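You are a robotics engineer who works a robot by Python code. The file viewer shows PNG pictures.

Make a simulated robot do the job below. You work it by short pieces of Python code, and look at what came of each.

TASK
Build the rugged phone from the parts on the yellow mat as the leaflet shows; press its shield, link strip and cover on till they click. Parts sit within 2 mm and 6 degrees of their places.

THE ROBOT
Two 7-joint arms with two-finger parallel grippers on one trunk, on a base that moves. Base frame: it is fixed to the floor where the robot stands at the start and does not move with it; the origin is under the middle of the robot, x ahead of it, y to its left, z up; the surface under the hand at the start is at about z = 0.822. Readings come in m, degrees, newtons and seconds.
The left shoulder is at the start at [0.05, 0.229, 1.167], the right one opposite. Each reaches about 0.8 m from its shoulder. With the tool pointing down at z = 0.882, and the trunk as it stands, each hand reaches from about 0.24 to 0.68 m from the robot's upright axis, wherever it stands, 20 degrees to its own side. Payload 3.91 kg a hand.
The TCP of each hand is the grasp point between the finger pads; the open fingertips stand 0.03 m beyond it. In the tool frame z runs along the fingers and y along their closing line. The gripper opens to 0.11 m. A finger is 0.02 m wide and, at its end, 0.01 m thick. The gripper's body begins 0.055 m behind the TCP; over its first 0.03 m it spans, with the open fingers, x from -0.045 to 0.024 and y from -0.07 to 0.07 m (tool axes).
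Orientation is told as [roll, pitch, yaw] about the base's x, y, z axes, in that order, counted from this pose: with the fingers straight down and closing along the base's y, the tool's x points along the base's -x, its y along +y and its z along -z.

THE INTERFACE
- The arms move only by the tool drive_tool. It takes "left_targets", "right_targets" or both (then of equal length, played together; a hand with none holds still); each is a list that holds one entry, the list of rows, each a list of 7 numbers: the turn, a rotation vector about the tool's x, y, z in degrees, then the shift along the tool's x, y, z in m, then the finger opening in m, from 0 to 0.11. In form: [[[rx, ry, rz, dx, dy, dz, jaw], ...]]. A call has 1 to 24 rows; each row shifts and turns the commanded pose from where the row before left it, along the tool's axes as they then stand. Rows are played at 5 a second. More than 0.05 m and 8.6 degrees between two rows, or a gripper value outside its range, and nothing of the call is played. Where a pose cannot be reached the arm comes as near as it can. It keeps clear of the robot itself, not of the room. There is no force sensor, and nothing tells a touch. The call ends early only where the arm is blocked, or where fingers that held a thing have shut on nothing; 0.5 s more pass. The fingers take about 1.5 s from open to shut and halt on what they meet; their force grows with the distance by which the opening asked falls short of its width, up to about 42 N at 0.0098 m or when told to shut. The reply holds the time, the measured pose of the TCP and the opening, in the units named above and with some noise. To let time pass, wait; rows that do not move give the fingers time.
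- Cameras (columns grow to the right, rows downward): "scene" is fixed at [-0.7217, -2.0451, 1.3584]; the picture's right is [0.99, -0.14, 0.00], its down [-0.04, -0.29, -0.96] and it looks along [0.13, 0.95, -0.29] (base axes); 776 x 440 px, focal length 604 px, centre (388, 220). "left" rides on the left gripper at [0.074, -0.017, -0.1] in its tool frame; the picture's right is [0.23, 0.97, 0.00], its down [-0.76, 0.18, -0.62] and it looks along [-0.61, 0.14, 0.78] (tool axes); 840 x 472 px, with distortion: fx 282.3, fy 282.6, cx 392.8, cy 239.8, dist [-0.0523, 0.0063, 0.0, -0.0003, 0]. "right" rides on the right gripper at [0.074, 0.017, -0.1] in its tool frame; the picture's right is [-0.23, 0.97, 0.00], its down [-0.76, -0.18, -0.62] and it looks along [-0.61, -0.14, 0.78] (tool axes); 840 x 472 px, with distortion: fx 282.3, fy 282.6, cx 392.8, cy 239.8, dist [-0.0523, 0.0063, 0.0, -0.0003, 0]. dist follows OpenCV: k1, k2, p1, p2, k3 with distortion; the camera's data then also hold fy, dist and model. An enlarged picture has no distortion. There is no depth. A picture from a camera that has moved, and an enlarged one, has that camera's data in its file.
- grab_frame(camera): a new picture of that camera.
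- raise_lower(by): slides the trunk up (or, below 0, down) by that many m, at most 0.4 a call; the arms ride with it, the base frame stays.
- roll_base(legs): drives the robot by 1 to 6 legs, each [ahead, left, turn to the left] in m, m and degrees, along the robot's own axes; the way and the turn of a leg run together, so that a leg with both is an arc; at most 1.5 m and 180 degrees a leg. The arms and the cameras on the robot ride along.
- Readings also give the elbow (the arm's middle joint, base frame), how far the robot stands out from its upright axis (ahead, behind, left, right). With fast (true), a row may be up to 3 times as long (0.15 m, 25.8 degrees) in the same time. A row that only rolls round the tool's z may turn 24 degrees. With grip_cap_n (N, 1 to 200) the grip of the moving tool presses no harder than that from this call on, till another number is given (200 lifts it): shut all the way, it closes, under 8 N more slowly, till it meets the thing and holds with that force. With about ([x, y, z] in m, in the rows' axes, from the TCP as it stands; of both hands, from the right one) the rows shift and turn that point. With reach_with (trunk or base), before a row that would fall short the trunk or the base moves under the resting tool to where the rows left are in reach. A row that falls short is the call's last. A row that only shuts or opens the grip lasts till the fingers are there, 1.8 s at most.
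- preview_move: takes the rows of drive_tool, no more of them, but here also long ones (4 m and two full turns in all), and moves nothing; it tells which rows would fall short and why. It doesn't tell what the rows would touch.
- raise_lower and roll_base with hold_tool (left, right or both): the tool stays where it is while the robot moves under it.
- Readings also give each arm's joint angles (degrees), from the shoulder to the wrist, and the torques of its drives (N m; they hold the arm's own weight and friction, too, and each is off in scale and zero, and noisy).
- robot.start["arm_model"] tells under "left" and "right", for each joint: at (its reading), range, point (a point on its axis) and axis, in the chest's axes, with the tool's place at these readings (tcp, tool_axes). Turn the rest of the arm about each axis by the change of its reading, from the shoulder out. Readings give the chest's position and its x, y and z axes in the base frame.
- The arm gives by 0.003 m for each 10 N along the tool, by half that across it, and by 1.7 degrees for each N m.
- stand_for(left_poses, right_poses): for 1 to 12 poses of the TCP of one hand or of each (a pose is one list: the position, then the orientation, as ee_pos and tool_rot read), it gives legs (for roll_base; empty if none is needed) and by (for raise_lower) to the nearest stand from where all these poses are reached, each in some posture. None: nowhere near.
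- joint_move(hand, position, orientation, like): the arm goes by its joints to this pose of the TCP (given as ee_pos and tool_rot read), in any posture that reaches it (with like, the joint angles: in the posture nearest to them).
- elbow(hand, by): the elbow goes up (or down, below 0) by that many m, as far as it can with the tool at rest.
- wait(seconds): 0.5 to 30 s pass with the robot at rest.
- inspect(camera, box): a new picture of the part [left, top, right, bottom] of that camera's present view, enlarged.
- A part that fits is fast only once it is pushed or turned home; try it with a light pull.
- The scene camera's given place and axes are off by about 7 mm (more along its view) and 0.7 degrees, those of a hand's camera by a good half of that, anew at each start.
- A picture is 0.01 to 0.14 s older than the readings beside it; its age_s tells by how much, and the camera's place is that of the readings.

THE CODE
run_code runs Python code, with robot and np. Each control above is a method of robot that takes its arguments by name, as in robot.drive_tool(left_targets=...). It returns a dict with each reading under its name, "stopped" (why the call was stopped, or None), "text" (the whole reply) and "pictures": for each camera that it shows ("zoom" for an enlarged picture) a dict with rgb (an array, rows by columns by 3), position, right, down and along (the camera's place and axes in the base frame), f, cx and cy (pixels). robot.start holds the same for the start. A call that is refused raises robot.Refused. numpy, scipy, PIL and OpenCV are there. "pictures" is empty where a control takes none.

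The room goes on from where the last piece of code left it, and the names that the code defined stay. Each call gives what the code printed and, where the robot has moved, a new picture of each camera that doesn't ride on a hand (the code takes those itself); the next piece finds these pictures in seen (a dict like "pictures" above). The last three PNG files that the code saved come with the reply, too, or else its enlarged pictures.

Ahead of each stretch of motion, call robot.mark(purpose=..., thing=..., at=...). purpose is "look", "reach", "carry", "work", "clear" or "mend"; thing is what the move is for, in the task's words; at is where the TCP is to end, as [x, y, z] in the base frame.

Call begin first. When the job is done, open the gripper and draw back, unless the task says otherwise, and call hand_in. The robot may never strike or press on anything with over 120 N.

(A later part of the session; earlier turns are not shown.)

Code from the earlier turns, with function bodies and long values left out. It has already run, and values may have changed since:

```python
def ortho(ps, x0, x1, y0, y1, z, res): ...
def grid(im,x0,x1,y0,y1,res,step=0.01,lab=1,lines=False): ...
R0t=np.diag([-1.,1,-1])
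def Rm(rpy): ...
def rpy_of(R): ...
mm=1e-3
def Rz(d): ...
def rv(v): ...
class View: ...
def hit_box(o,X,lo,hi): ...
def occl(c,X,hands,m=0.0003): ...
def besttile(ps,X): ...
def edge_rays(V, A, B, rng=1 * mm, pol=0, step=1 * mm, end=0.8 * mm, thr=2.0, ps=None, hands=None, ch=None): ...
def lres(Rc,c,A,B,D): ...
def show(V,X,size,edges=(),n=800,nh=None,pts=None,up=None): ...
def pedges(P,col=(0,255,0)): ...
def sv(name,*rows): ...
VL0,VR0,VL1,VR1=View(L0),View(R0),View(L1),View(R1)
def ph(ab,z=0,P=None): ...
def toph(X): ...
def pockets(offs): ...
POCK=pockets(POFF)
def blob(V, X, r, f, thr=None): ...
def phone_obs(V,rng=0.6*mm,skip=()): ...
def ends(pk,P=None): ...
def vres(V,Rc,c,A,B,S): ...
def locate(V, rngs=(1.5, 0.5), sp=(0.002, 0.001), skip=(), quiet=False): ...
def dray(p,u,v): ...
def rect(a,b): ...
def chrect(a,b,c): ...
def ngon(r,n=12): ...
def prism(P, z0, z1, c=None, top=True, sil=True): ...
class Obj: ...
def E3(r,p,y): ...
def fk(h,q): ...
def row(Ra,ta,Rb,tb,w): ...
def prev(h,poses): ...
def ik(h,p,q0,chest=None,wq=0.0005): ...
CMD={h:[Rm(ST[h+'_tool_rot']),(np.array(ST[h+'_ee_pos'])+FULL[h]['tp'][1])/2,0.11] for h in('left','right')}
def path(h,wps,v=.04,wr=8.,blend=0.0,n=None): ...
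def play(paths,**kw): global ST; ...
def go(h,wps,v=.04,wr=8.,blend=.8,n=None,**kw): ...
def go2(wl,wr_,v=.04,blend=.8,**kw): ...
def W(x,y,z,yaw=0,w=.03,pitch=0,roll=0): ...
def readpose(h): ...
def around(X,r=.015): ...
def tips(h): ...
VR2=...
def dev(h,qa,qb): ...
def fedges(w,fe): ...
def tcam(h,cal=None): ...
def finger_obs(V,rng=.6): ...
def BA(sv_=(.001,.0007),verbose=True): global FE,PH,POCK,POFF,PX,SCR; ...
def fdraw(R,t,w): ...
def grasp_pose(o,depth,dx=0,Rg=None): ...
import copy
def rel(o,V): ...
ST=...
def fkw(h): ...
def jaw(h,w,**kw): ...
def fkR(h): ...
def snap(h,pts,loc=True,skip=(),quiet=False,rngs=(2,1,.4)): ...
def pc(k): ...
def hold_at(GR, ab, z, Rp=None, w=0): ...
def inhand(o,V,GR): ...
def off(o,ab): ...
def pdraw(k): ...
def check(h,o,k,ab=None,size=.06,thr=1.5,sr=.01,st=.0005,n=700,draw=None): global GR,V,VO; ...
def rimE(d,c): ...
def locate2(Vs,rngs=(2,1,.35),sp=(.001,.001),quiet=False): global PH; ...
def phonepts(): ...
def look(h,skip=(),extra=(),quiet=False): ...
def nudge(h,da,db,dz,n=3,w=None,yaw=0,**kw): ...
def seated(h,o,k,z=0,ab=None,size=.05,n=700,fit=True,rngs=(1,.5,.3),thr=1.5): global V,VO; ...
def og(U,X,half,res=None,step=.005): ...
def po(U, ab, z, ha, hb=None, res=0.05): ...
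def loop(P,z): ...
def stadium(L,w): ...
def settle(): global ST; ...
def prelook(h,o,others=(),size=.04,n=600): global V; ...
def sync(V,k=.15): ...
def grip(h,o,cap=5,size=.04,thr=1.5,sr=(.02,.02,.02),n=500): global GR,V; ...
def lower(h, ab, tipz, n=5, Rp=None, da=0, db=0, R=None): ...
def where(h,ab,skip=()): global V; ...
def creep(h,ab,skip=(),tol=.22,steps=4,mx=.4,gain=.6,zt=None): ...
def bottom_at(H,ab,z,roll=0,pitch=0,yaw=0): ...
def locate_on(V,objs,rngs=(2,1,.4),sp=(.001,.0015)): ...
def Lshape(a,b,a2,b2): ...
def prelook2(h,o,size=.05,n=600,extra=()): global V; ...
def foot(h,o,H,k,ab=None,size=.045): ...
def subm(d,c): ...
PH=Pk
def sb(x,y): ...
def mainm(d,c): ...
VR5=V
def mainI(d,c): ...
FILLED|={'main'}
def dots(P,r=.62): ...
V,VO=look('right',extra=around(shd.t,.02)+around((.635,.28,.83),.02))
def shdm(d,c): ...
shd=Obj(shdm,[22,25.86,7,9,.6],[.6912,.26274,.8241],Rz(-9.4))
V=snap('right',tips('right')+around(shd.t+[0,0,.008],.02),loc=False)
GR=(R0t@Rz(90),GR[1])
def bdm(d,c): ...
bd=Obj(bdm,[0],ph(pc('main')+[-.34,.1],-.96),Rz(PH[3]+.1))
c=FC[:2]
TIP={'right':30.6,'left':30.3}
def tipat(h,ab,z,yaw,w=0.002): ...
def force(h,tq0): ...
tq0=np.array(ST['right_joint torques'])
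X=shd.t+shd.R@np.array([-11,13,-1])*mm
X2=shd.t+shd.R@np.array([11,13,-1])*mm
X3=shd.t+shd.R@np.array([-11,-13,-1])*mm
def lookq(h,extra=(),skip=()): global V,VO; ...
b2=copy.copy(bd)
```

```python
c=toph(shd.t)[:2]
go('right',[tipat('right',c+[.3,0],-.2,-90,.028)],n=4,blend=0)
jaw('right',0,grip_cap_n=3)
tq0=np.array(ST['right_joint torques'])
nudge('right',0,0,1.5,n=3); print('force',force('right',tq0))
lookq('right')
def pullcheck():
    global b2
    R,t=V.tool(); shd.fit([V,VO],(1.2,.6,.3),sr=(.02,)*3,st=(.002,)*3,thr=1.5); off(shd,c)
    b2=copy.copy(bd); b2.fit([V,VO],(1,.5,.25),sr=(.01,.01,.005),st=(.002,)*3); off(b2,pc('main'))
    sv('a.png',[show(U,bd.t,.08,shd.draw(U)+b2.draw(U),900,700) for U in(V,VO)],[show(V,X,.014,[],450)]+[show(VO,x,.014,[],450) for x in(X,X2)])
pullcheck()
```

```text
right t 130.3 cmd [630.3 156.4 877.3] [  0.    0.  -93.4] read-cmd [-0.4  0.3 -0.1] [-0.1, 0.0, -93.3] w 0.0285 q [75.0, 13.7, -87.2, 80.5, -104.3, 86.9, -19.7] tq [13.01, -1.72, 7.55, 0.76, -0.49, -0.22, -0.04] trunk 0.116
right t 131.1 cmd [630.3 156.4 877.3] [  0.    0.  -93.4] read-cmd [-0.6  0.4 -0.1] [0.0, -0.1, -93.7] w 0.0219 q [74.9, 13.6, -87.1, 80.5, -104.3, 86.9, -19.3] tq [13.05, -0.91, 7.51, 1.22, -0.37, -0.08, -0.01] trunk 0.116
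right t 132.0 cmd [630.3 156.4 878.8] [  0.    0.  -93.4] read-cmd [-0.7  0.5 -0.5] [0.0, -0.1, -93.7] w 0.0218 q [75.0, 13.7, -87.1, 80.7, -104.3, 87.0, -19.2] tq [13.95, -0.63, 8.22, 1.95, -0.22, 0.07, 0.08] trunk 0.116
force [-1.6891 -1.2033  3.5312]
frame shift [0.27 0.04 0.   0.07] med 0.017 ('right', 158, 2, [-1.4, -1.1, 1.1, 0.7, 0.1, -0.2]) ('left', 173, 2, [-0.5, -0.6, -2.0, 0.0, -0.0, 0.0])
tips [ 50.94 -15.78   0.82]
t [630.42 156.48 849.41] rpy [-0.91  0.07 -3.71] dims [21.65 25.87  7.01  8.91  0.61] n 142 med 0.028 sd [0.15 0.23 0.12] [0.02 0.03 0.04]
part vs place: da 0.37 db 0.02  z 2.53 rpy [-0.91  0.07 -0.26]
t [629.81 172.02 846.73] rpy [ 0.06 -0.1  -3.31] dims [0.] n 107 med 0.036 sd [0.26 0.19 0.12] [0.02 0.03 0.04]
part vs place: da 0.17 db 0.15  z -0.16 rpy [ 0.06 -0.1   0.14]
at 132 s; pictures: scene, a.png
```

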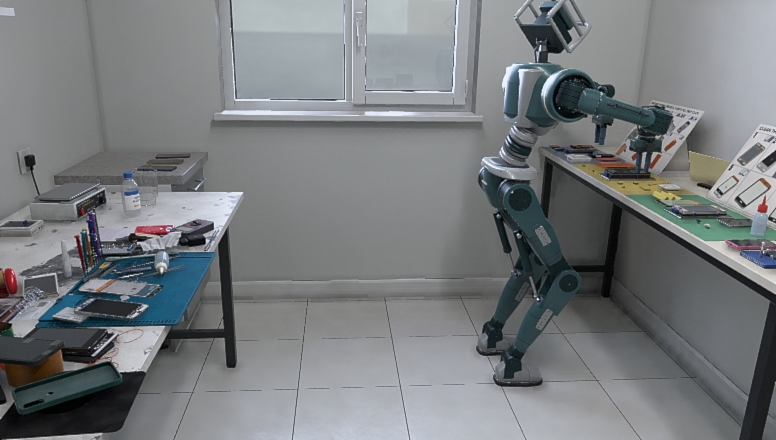

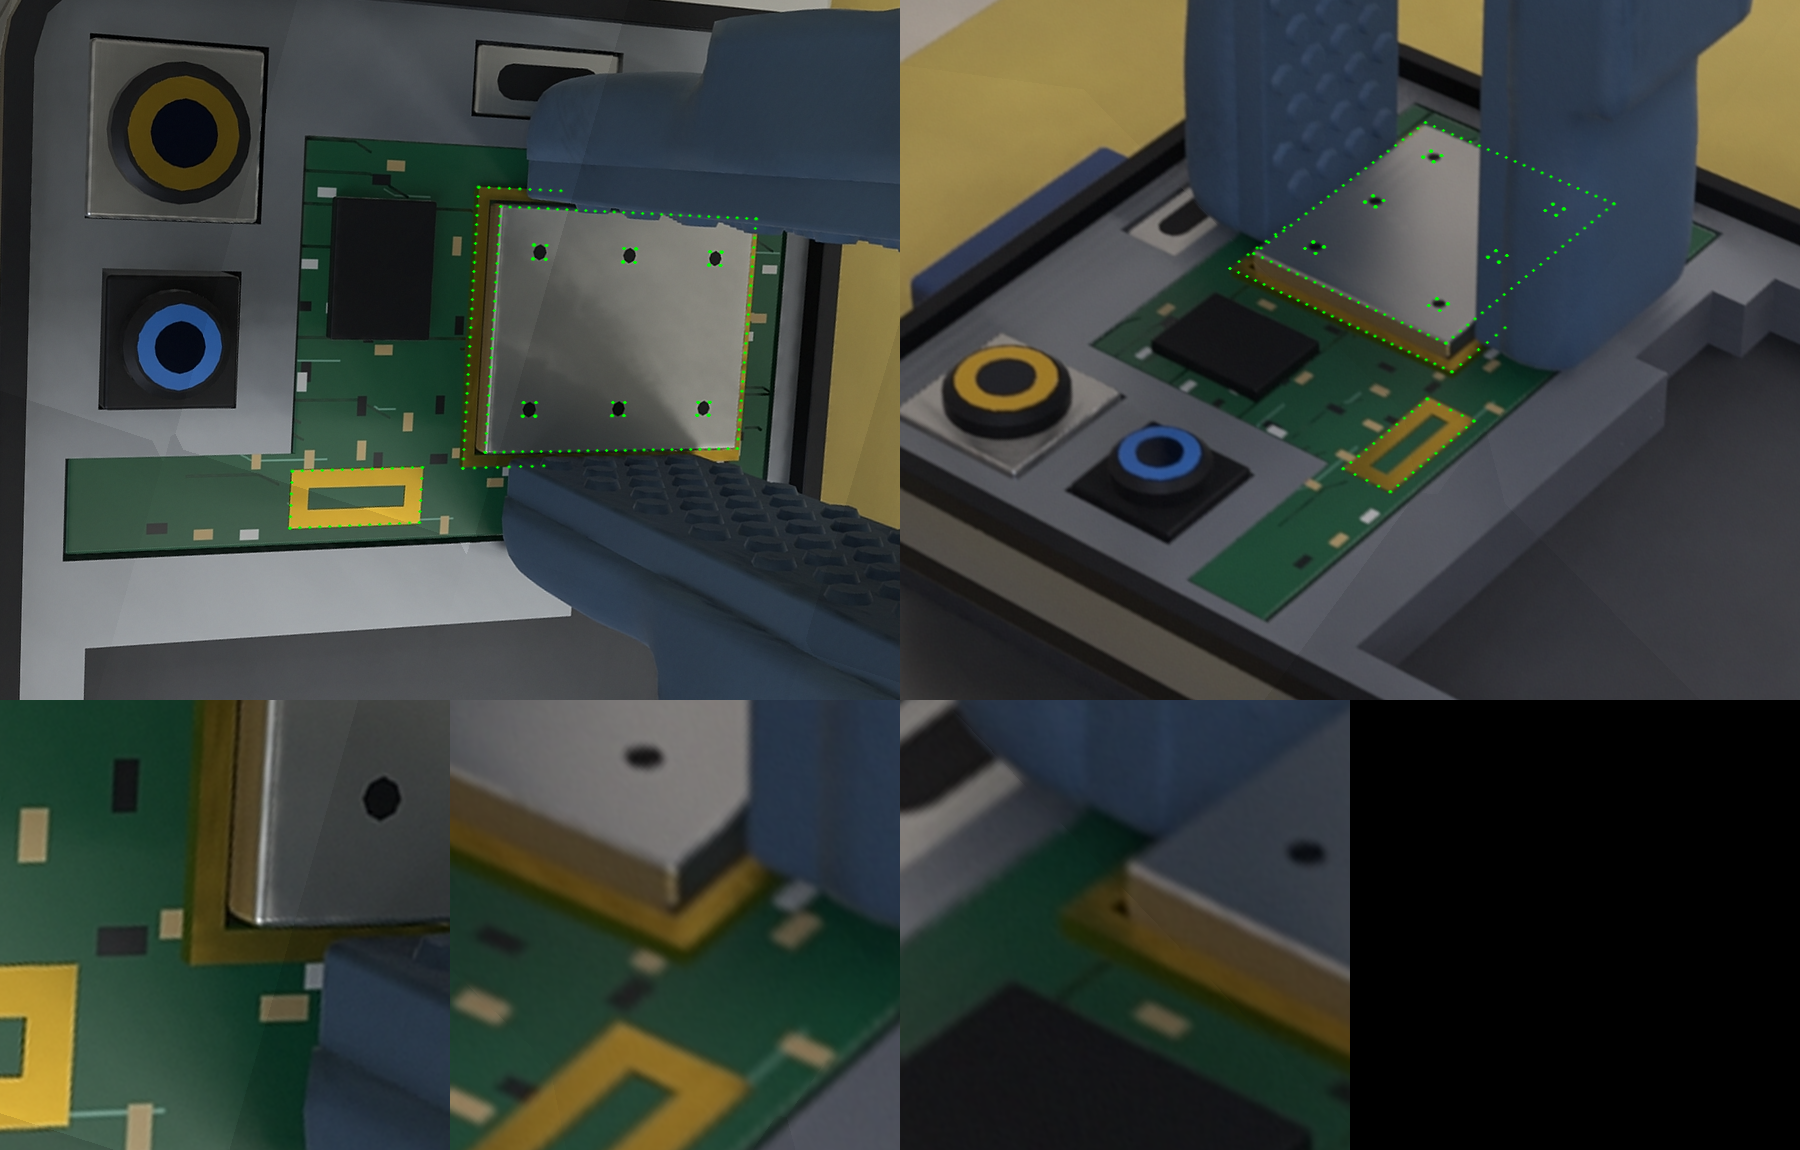

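```python
nudge('right',0,0,-1.3,n=3)
jaw('right',.028)
Bq=(.585,.705,-.07,.085)
sv('a.png',[grid(ortho(U.pics(),*Bq,.835,.00018),*Bq,.00018,.005,lab=2) for U in(VR1,VR5)])
bat=Obj(lambda d,c:prism(rect(*d[:2]),-d[2],0,c),[67.8,61.8,6],[.641,-.0245,.835],Rz(-3.5))
bat.fit([VR1,VR5,VR0,VL1],(2,1,.5,.3),sr=(.002,.002,.05),sd=.5)
sv('b.png',[bat.show(U,.11,480) for U in(VR1,VR5,VR0,VL1)])
```

```text
right t 132.9 cmd [630.3 156.4 877.5] [  0.    0.  -93.4] read-cmd [ 0.5  0.4 -1.4] [0.0, -0.1, -93.7] w 0.0218 q [74.9, 13.7, -87.1, 80.5, -104.4, 86.9, -19.2] tq [12.98, -1.79, 7.43, 1.39, -0.26, -0.19, 0.05] trunk 0.116
right t 133.5 cmd [630.3 156.4 877.5] [  0.    0.  -93.4] read-cmd [ 1.   0.5 -1.4] [0.0, -0.1, -93.7] w 0.028 q [74.9, 13.6, -87.1, 80.4, -104.3, 86.9, -19.4] tq [12.84, -0.92, 7.14, 1.89, -0.27, -0.11, 0.06] trunk 0.116
t [642.71 -24.9  834.34] rpy [-0.26  0.01 -3.54] dims [67.51 61.23  5.43] n 327 med 0.074 sd [0.06 0.06 0.03] [0.03 0.02 0.04]
at 134 s; pictures: scene, a.png, b.png
```

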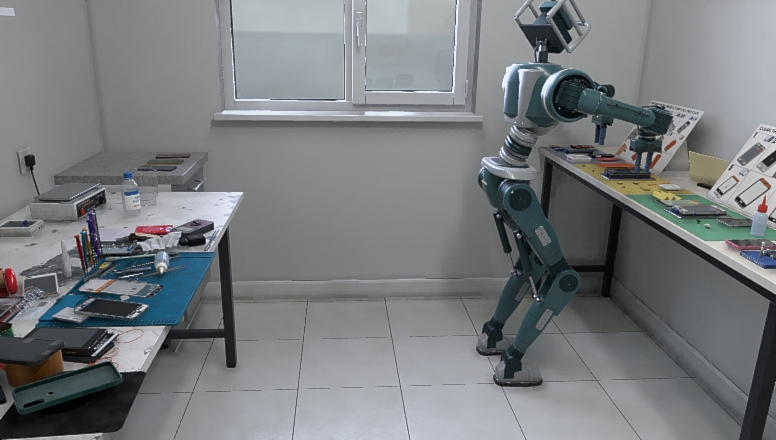

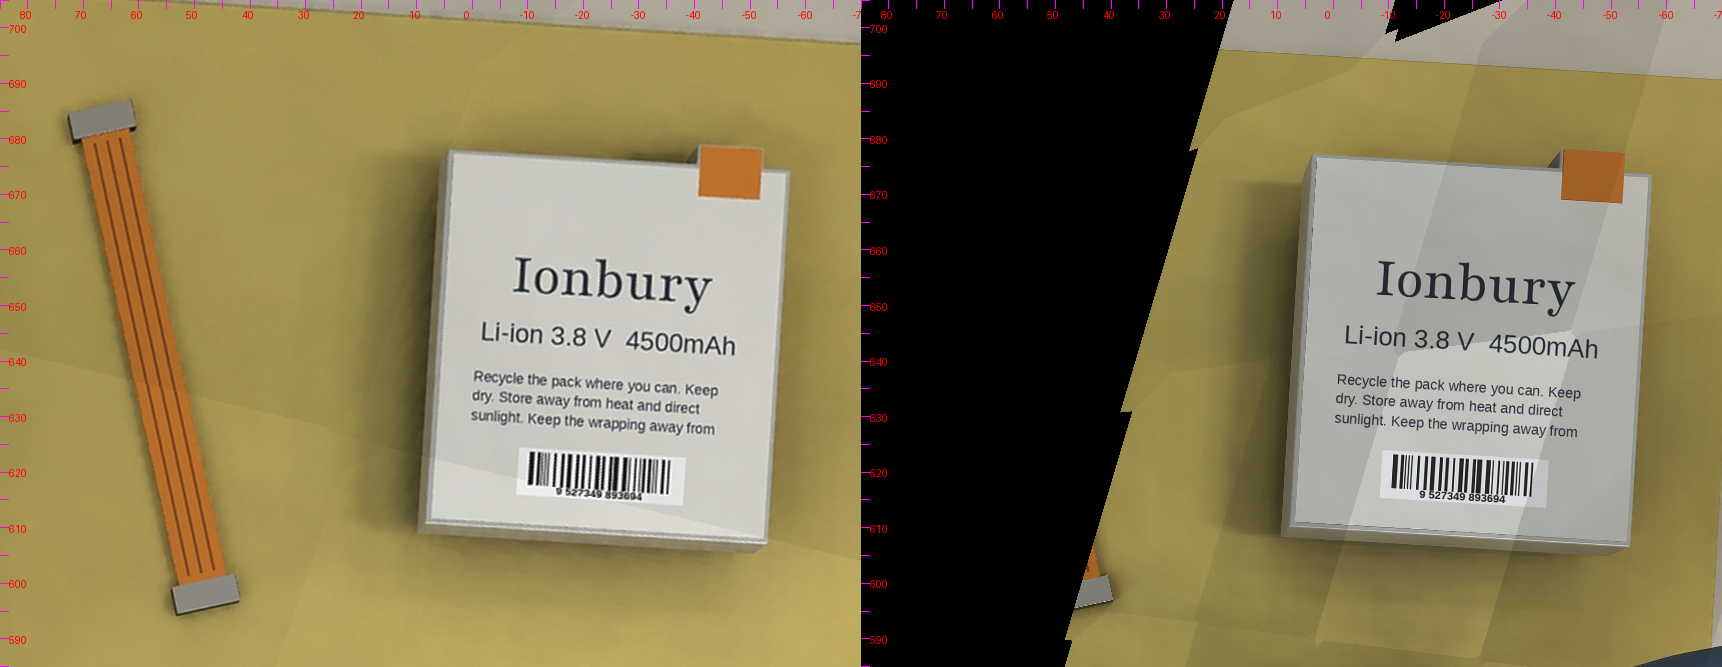

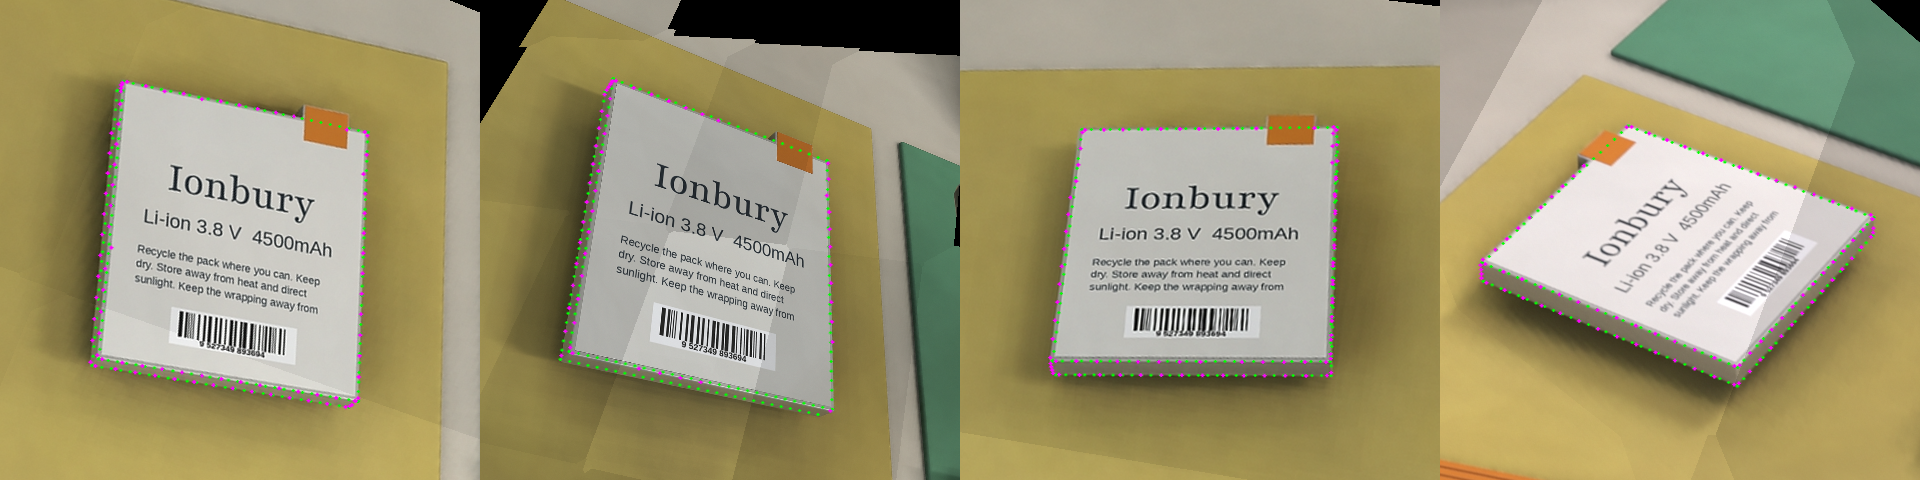

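```python
bat=Obj(lambda d,c:prism(rect(*d[:2]),-d[2],0,c,top=False)+loop(rect(d[3],d[4])+d[5:7],.1),[67.6,61.5,5.6,9.3,11.2,32.6,-20.2],bat.t,Rz(-3.54))
bat.fit([VR1,VR0,VL1],(.7,.4,.3),sr=(1e-4,1e-4,.01),sd=.4)
Rg=Rm([0,0,bat.rpy()[2]-90]); tg=bat.t+bat.R@np.array([0,0,30.6-3.0])*mm
robot.mark(purpose='reach',thing='battery',at=[float(x) for x in tg])
R,t,w=CMD['right']
go('right',[(R,t+[0,0,.006],w,.006),(R,t+[0,0,.018],.036,.015),(Rg,np.r_[tg[:2],.893],.08),(Rg,tg+[0,0,.009],.08,.012),(Rg,tg,.08,.004)],v=.035)
V=snap('right',tips('right')+around(bat.t,.02)+around(bat.t,.04)+around((.6,.047,.824),.015)+around((.645,.056,.824),.02)+around((.688,.066,.824),.015),loc=False); locate_on(V,[bat],(1.5,.7,.35)); sync(V); rel(bat,V); VR7=V
R,t=V.tool(); sv('a.png',[show(V,bat.t,.11,fdraw(R,t,V.w)+bat.draw(V),800)])
```

```text
t [642.57 -24.5  834.85] rpy [-0.   -0.   -3.48] dims [ 67.45  61.61   5.55   9.15  11.02  32.7  -20.1 ] n 305 med 0.044 sd [0.01 0.01 0.03] [0.02 0.02 0.04]
right t 136.4 cmd [642.6 -24.5 862.4] [  0.    0.  -93.5] read-cmd [-0.9  0.3 -0.7] [-0.1, -0.2, -93.3] w 0.0797 q [72.7, 39.9, -86.1, 90.3, -103.4, 83.2, -35.7] tq [12.97, 0.11, 7.72, 1.46, -0.37, -0.03, 0.08] trunk 0.116
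on objs n 97 med 0.066 d [-0.35 -0.08  2.69  0.17  0.49  0.75]
seen-aim [-0.21  1.37  0.65] [-0.2   0.17  0.23] seen-fk [0.47 1.05 0.94]
part in hand: fwd 1.25 left 0.37 top above tips 1.74 rpy [ 0.22 -0.16 89.77]
at 136 s; pictures: scene, a.png
```

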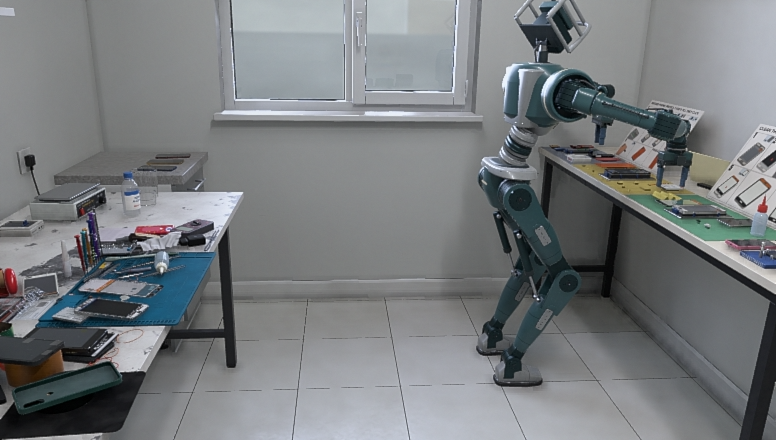

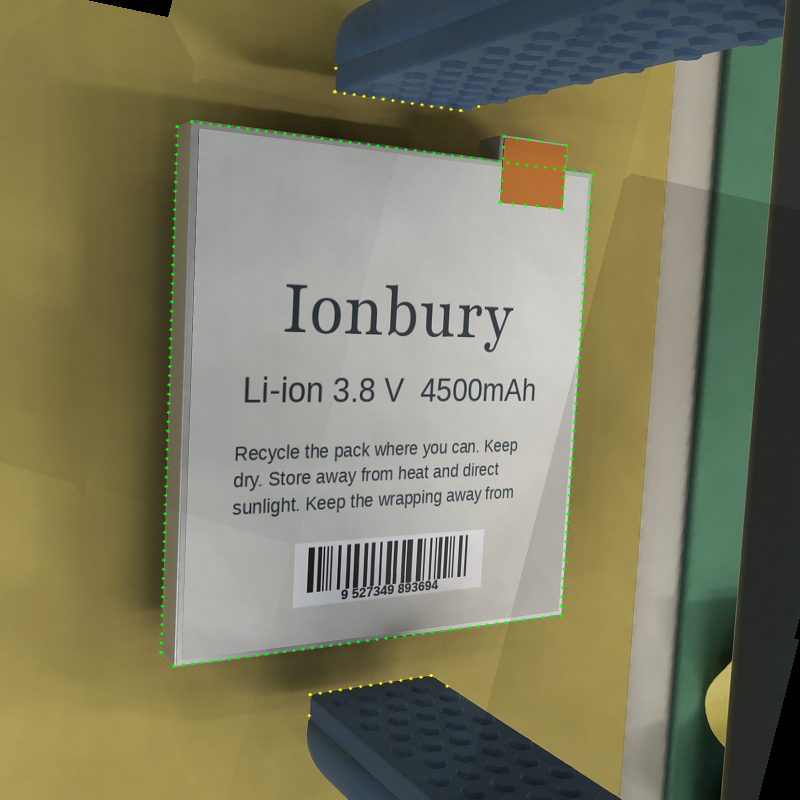

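```python
grip('right',bat,7,size=.1,sr=(.005,.005,.01))
assert .065<ST['right_width']<.069
GR=(R0t@Rz(90),GR[1]); H=5.6; P=POCK['bat']; c=np.array([(P[0,0]+P[-1,0])/2,(P[0,1]+P[1,1])/2]); print(c)
T=bottom_at(H,c+[1.1,1.1],4.5,1.,-1.)
robot.mark(purpose='carry',thing='battery',at=[float(x) for x in bottom_at(H,c,-3)[1]])
R,t,_=CMD['right']
go('right',[(R,t+[0,0,.008],0,.006),(R,t+[-.004,.01,.038],0,.02),(T[0],T[1]+[0,0,.014],0),(T[0],T[1]+[0,0,.005],0,.01),T+(.003,)],v=.03)
check('right',bat,'bat',ab=c,size=.11,st=.0007,sr=.01,n=800); print('foot',toph(bat.t-bat.R[:,2]*H*mm)-np.r_[c,0])
```

```text
right t 138.2 cmd [642.5 -24.4 862.5] [ -0.   -0.  -93.4] read-cmd [-0.8  0.2 -0.9] [-0.1, -0.3, -93.5] w 0.0677 q [72.7, 39.9, -86.1, 90.3, -103.4, 83.2, -35.7] tq [12.85, 0.2, 8.12, 0.93, -0.21, 0.04, 0.04] trunk 0.116
t [642.15 -24.54 834.89] rpy [-0.04  0.07 -3.45] dims [ 67.45  61.61   5.55   9.15  11.02  32.7  -20.1 ] n 89 med 0.034 sd [0.1  0.13 0.08] [0.04 0.04 0.07]
part in hand: fwd 1.31 left -0.05 top above tips 1.78 rpy [ 0.18 -0.09 89.81]
[-10.3004  -0.3717]
right t 141.9 cmd [570.9 177.7 885.2] [  1.    1.  -93.4] read-cmd [-0.   0.6 -1.1] [0.6, 1.0, -93.5] w 0.0677 q [73.6, 14.4, -87.2, 93.6, -106.4, 88.6, -7.5] tq [12.89, -1.43, 8.17, 1.85, -0.27, 0.03, -0.01] trunk 0.116
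frame shift [0.28 0.08 0.   0.05] med 0.018 ('right', 110, 2, [-0.9, 0.5, 1.9, 0.4, -0.1, -0.2]) ('left', 85, 2, [-0.4, -0.2, -2.2, 0.0, -0.0, 0.0])
t [571.96 177.84 856.33] rpy [ 1.08 -0.9  -3.45] dims [ 67.45  61.61   5.55   9.15  11.02  32.7  -20.1 ] n 158 med 0.034 sd [0.05 0.07 0.04] [0.02 0.03 0.04]
seen-aim [ 0.96  0.91 -0.75] [-0.01  0.44 -0.04] seen-fk [ 0.51  0.34 -0.25]
part in hand: fwd 1.27 left -0.16 top above tips 1.89 rpy [ 0.12 -0.34 90.04]
part vs place: da 1.57 db 1.94  z 9.45 rpy [ 1.08 -0.9   0.01]
tips over deck 7.58
foot [1.6608 2.0474 3.8498]
at 142 s; pictures: scene, b.png, a.png
```

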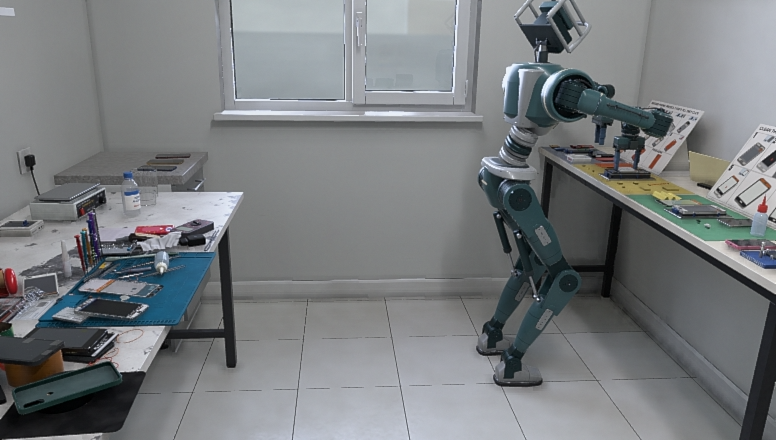

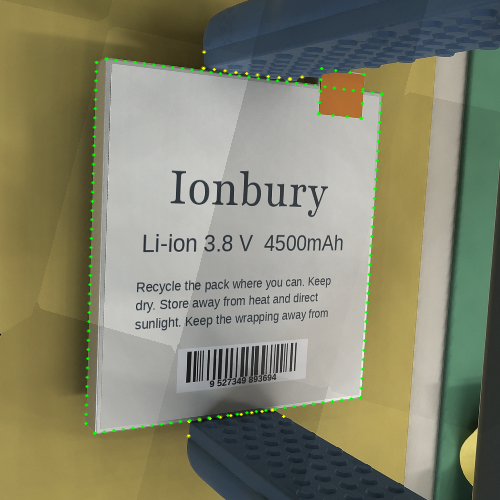

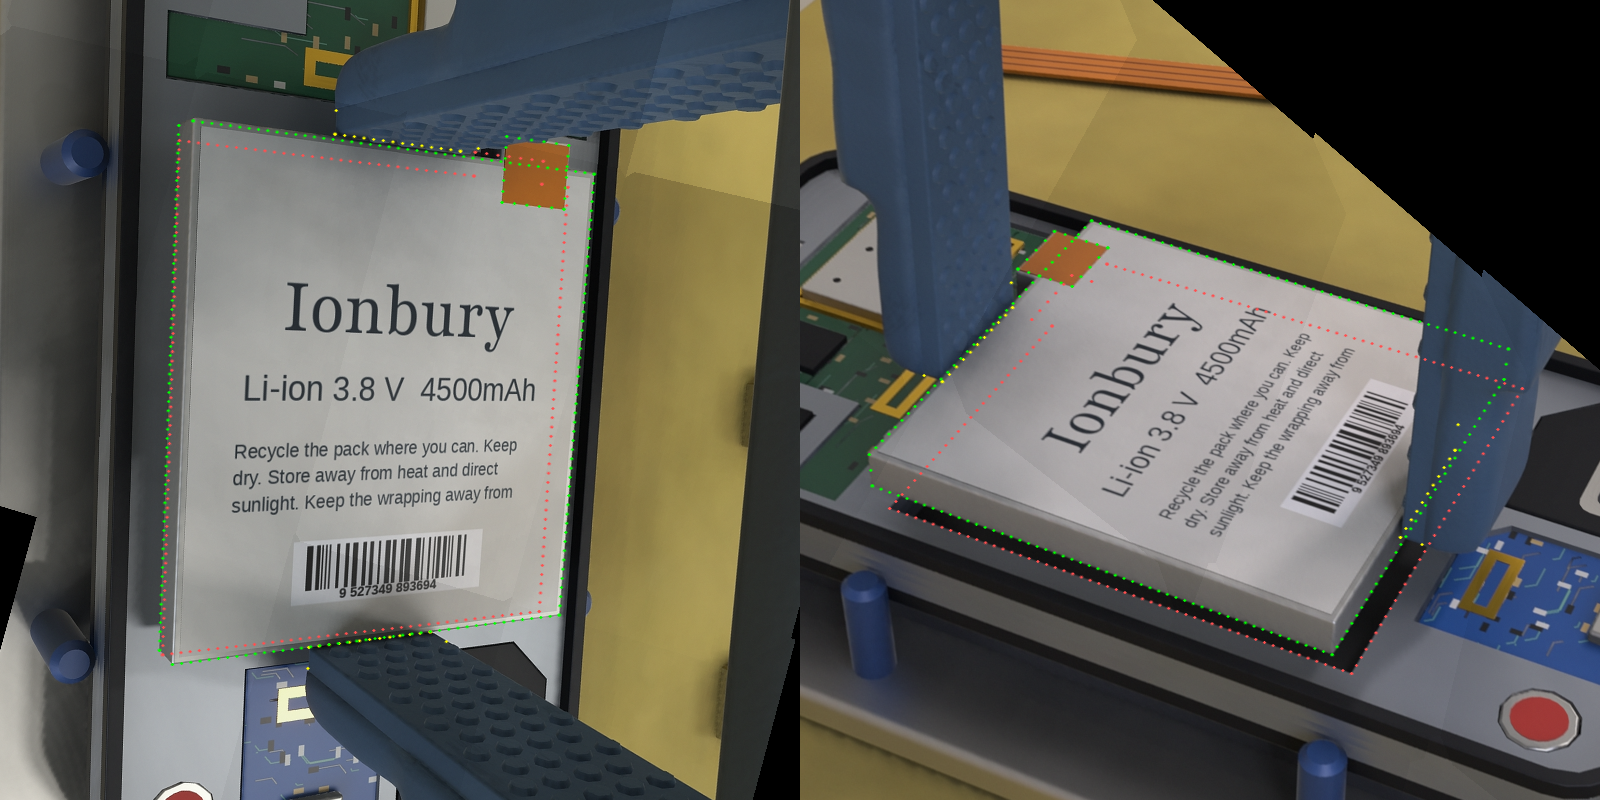

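```python
GR=(R0t@Rz(90),GR[1])
go('right',[bottom_at(H,c+[.9,.6],1.,1,-1.1)+(.0015,),bottom_at(H,c+[.7,.4],-.4,1,-1.1)+(.0007,),bottom_at(H,c+[-1.6,-1.7],-.8,1,-1.1)+(.0006,)],n=10,blend=0)
check('right',bat,'bat',ab=c,size=.11,st=.0007,sr=.015,n=700); print('foot',toph(bat.t-bat.R[:,2]*H*mm)-np.r_[c,0])
```

```text
right t 144.0 cmd [568.1 175.1 879.8] [  1.1   1.  -93.4] read-cmd [ 0.7  0.4 -1. ] [1.1, 1.1, -93.4] w 0.0677 q [73.0, 15.1, -87.8, 94.6, -107.5, 87.9, -7.1] tq [11.77, -0.35, 7.57, 1.87, -0.33, 0.45, 0.03] trunk 0.116
frame shift [ 0.13 -0.34  0.    0.04] med 0.018 ('right', 111, 2, [-1.7, 0.3, 1.1, 0.2, 0.6, 0.4]) ('left', 97, 2, [-0.4, -0.3, -2.1, 0.0, -0.0, 0.0])
t [569.86 175.51 850.58] rpy [ 1.25 -0.82 -3.88] dims [ 67.45  61.61   5.55   9.15  11.02  32.7  -20.1 ] n 154 med 0.041 sd [0.08 0.07 0.04] [0.02 0.04 0.06]
seen-aim [ 1.26  1.07 -1.2 ] [0.09 0.05 0.06] seen-fk [0.45 1.05 0.31]
part in hand: fwd 1.17 left -0.01 top above tips 1.98 rpy [ 0.16  0.22 89.53]
part vs place: da -0.26 db -0.09  z 3.69 rpy [ 1.25 -0.82 -0.4 ]
tips over deck 1.74
foot [-0.1833  0.0283 -1.9037]
at 144 s; pictures: scene, a.png
```

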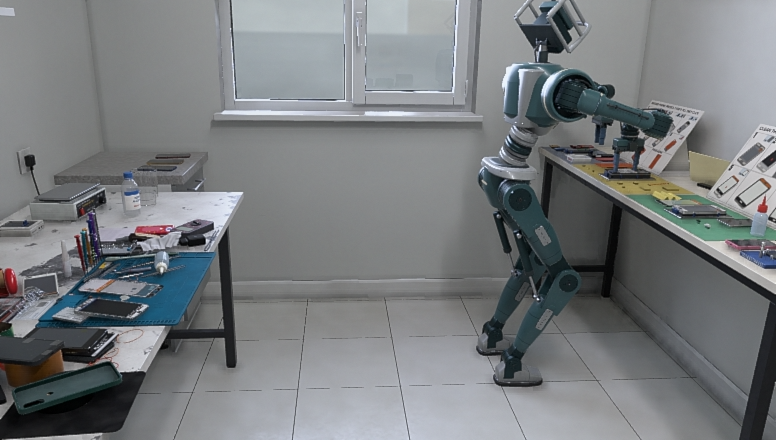

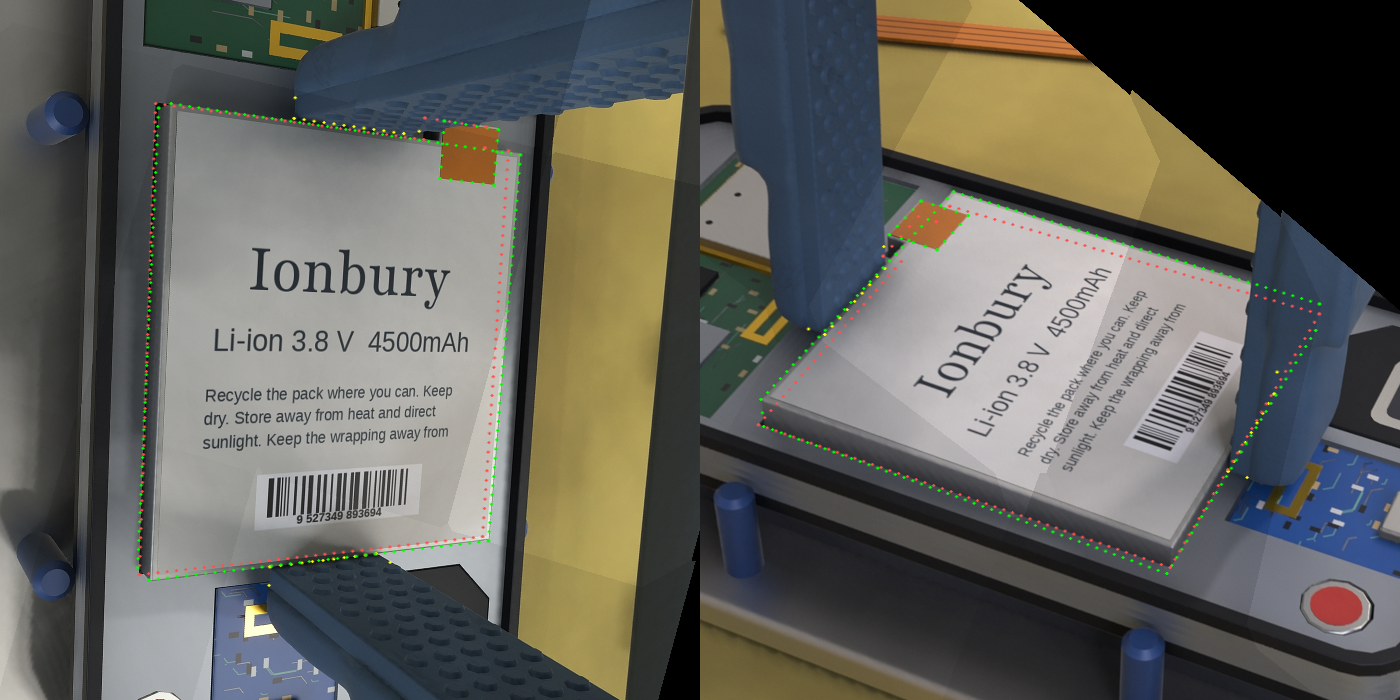

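```python
GR=(R0t@Rz(90),GR[1])
tg=bottom_at(H,c+[-.6,-.6],-2,.2,-.2)
print(np.round((tg[1]-CMD['right'][1])*1000,2), rpy_of(tg[0]), rpy_of(CMD['right'][0]), CMD['right'][2])
import inspect
```

```text
[ 1.17  0.82 -1.15] [  0.2     0.2   -93.471] [  1.0926   1.0123 -93.4372] 0.0
at 144 s; pictures: none, as the robot has not moved
```

```python
robot.mark(purpose='carry',thing='battery',at=list(map(float,tg[1])))
go('right',[tg],n=3,blend=0)
R,t,w=CMD['right']
robot.mark(purpose='clear',thing='battery',at=list(map(float,t+[0,0,.035])))
jaw('right',.073)
go('right',[(R,t+[0,0,.035],.073)],v=.04)
seated('right',bat,'bat',z=-.4,ab=c,size=.11,n=800)
```

```text
right t 144.7 cmd [569.4 176.1 878.5] [  0.2   0.2 -93.5] read-cmd [-0.7 -0.4 -0. ] [0.4, 0.7, -93.4] w 0.0677 q [73.0, 14.8, -87.7, 94.0, -106.9, 88.2, -7.5] tq [12.9, -0.62, 7.89, 1.26, -0.21, 0.94, -0.05] trunk 0.116
right t 145.4 cmd [569.4 176.1 878.5] [  0.2   0.2 -93.5] read-cmd [-0.4 -1.5 -1.1] [0.3, 0.2, -93.3] w 0.0725 q [73.1, 14.6, -87.8, 93.6, -106.7, 88.6, -7.5] tq [12.7, -2.1, 8.02, 1.85, -0.29, 0.12, -0.02] trunk 0.116
right t 146.2 cmd [569.4 176.1 913.5] [  0.2   0.2 -93.5] read-cmd [-0.3 -0.7 -3. ] [0.3, 0.3, -93.3] w 0.0725 q [76.1, 14.8, -85.5, 95.4, -103.6, 91.8, -6.7] tq [12.73, -0.94, 8.03, 1.88, -0.26, 0.13, -0.01] trunk 0.116
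frame shift [-0.34 -0.29  0.    0.05] med 0.021 ('right', 120, 2, [-0.9, -0.3, 1.9, 0.4, 0.0, 0.4]) ('left', 107, 2, [-0.3, -0.3, -2.1, 0.0, -0.0, -0.0])
seen-aim [ 0.18 -0.51 -1.24] [ 0.01 -0.01  0.07] seen-fk [0.79 0.51 0.31]
t [569.67 175.63 847.19] rpy [ 1.22  0.1  -3.42] dims [ 67.45  61.61   5.55   9.15  11.02  32.7  -20.1 ] n 170 med 0.05 sd [0.05 0.07 0.06] [0.03 0.04 0.05]
part vs place: da 0.01 db -0.00  z 0.30 rpy [1.22 0.1  0.05]
at 146 s; pictures: scene, a.png
```

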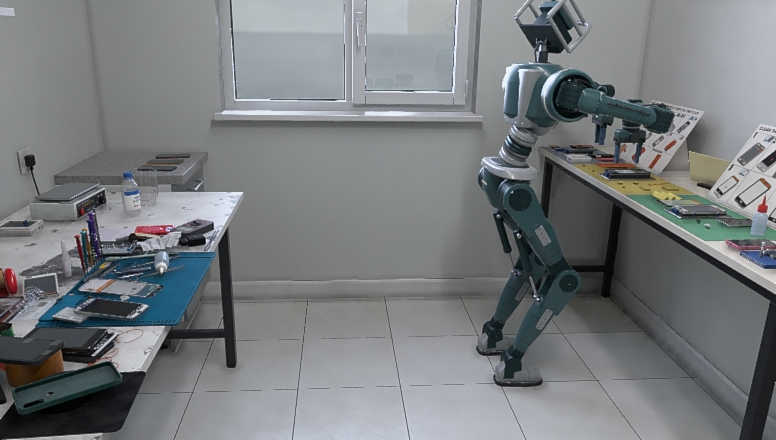

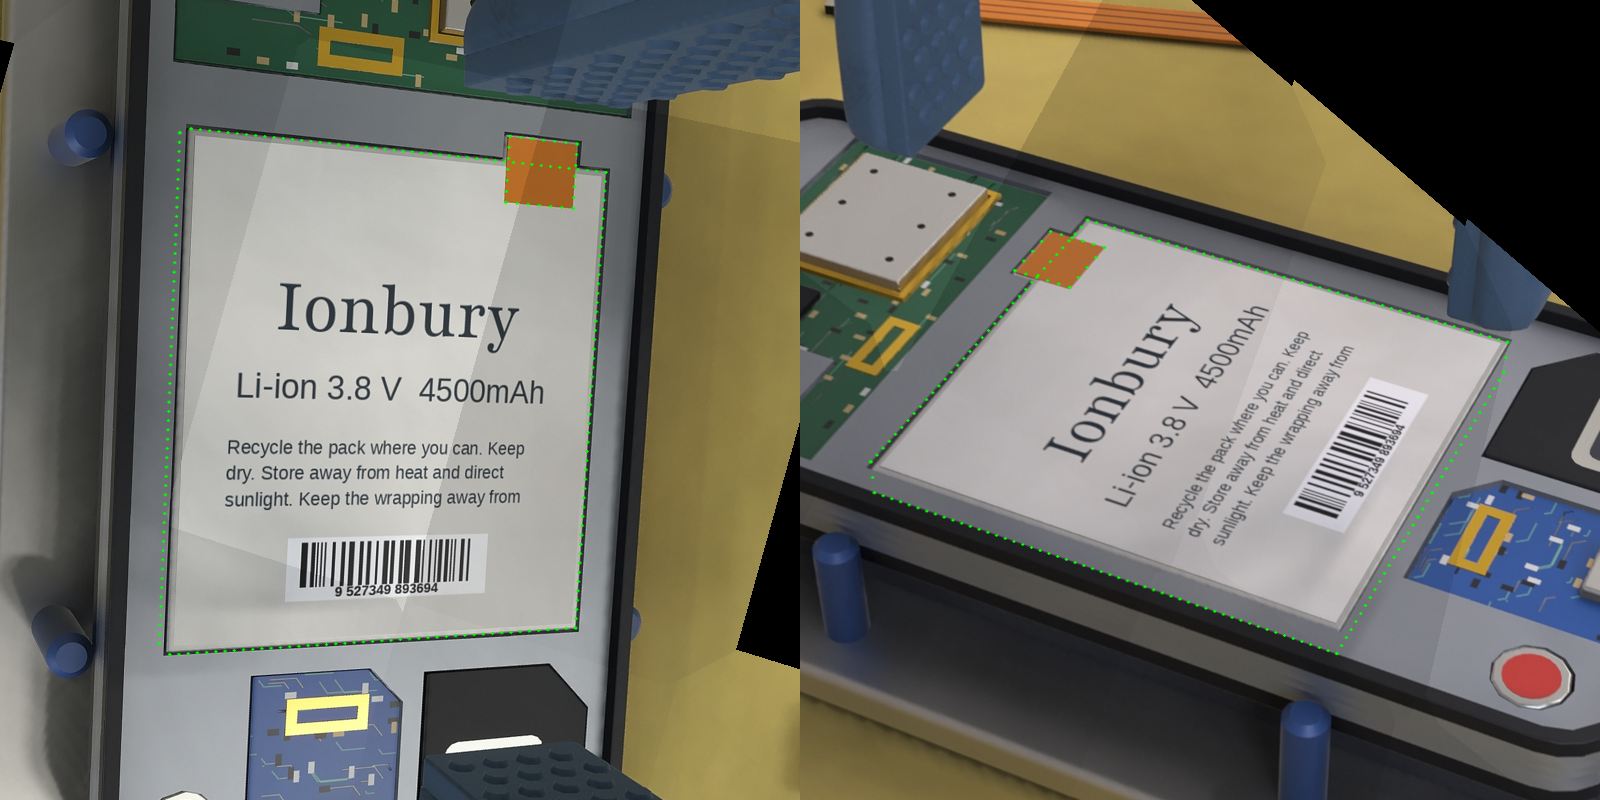

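```python
P=[ph(c+[33.7,30.8],0),ph(c+[-33.7,30.8],0),ph(c+[-33.7,-30.8],0),ph(c+[33.7,-30.8],0)]
sv('a.png',[show(V,p,.025,pdraw('bat'),450) for p in P],[show(VO,p,.025,pdraw('bat'),450) for p in P])
print(PH, pc('bat'))
```

```text
[ 0.58    0.1754  0.8469 -3.4693] [-8.5471 -0.3717]
at 146 s; pictures: a.png
```

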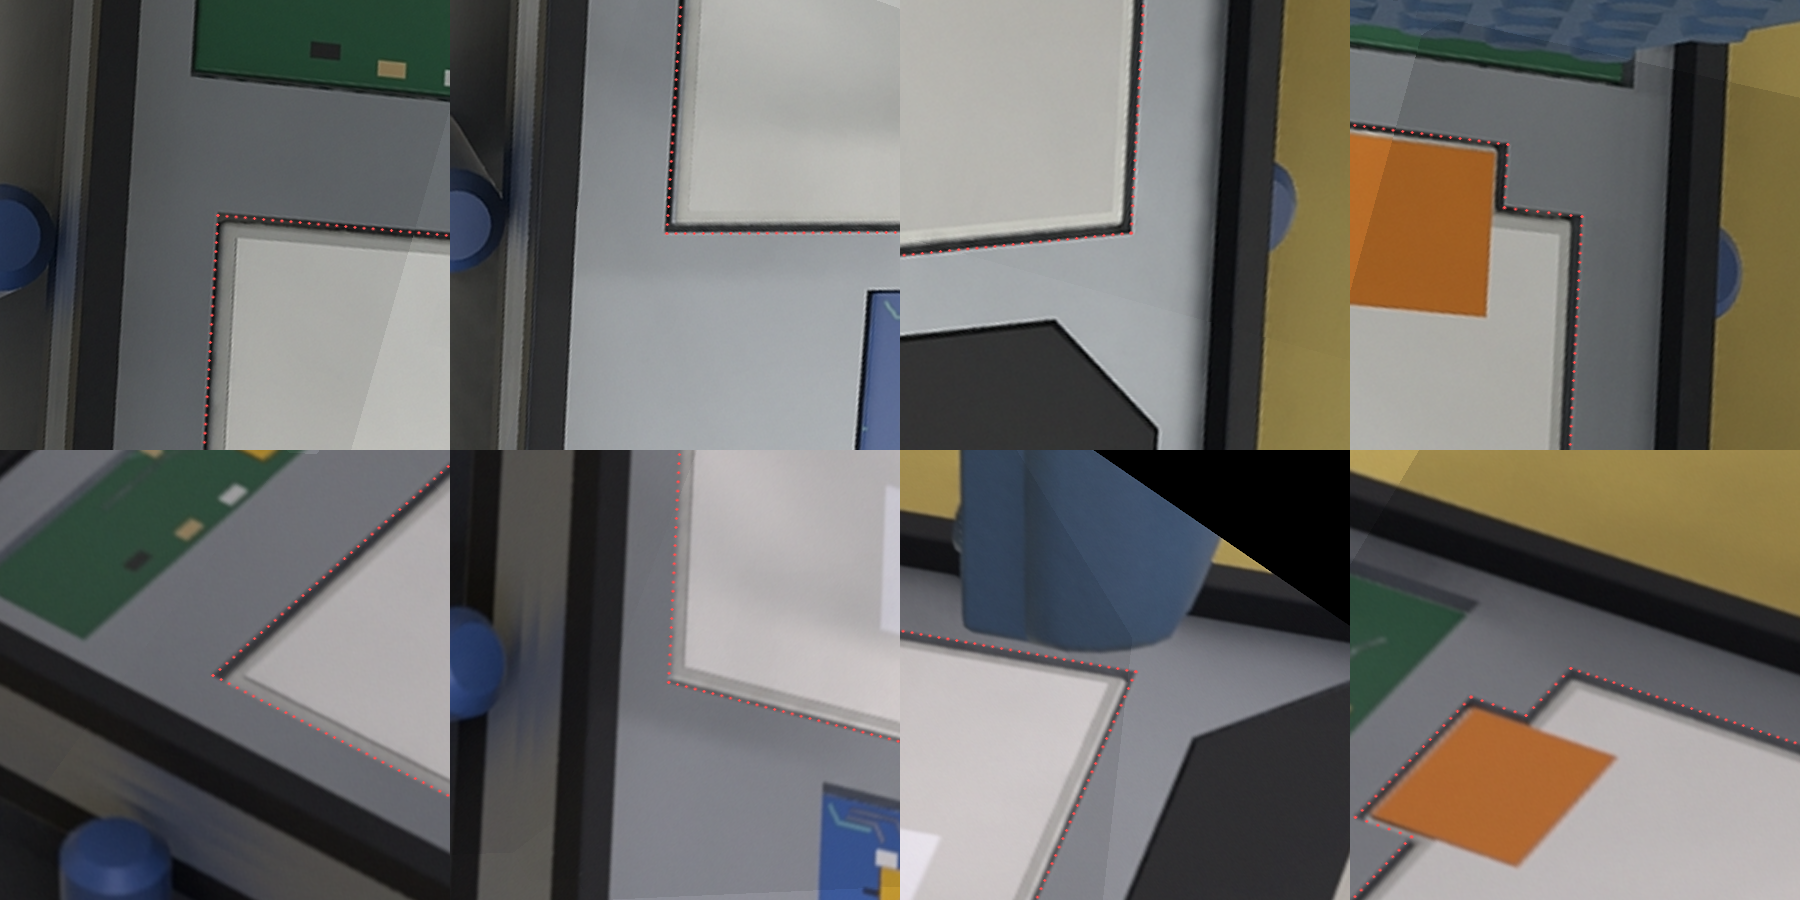

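```python
FILLED|={'bat'}
A=np.array([.689,.066,.8235]); B=np.array([.599,.047,.8235])
VR8=snap('right',around(A,.02)+around(B,.02)+around((A+B)/2,.02)+tips('right')+phonepts(),loc=False)
VR8.R,VR8.t=V.tool(); VR8.d=np.zeros(6)
VB,VOB=V,VO
sv('a.png',[show(U,A,.03,None,450) for U in (VR8,VR7,VR5,VR2)],[show(U,B,.03,None,450) for U in (VR8,VR7,VR5,VR2)])
sv('b.png',[show(U,(A+B)/2,.13,None,800) for U in (VR8,VR7)])
S1=ph([35.6,7.7],-.6); S2=ph([-54.3,7.5],-.6)
sv('c.png',[show(V,S1,.025,None,450),show(VO,S1,.025,None,450),show(V,S2,.025,None,450),show(VO,S2,.025,None,450)])
```

```text
Traceback (most recent call last):
  File "code114", line 6, in <module>
    sv('a.png',[show(U,A,.03,None,450) for U in (VR8,VR7,VR5,VR2)],[show(U,B,.03,None,450) for U in (VR8,VR7,VR5,VR2)])
                ~~~~^^^^^^^^^^^^^^^^^^
  File "code14", line 80, in show
    for e in edges:
             ^^^^^
TypeError: 'NoneType' object is not iterable
at 146 s; pictures: 2089_zoom.png, 2090_zoom.png, 2091_zoom.png
```

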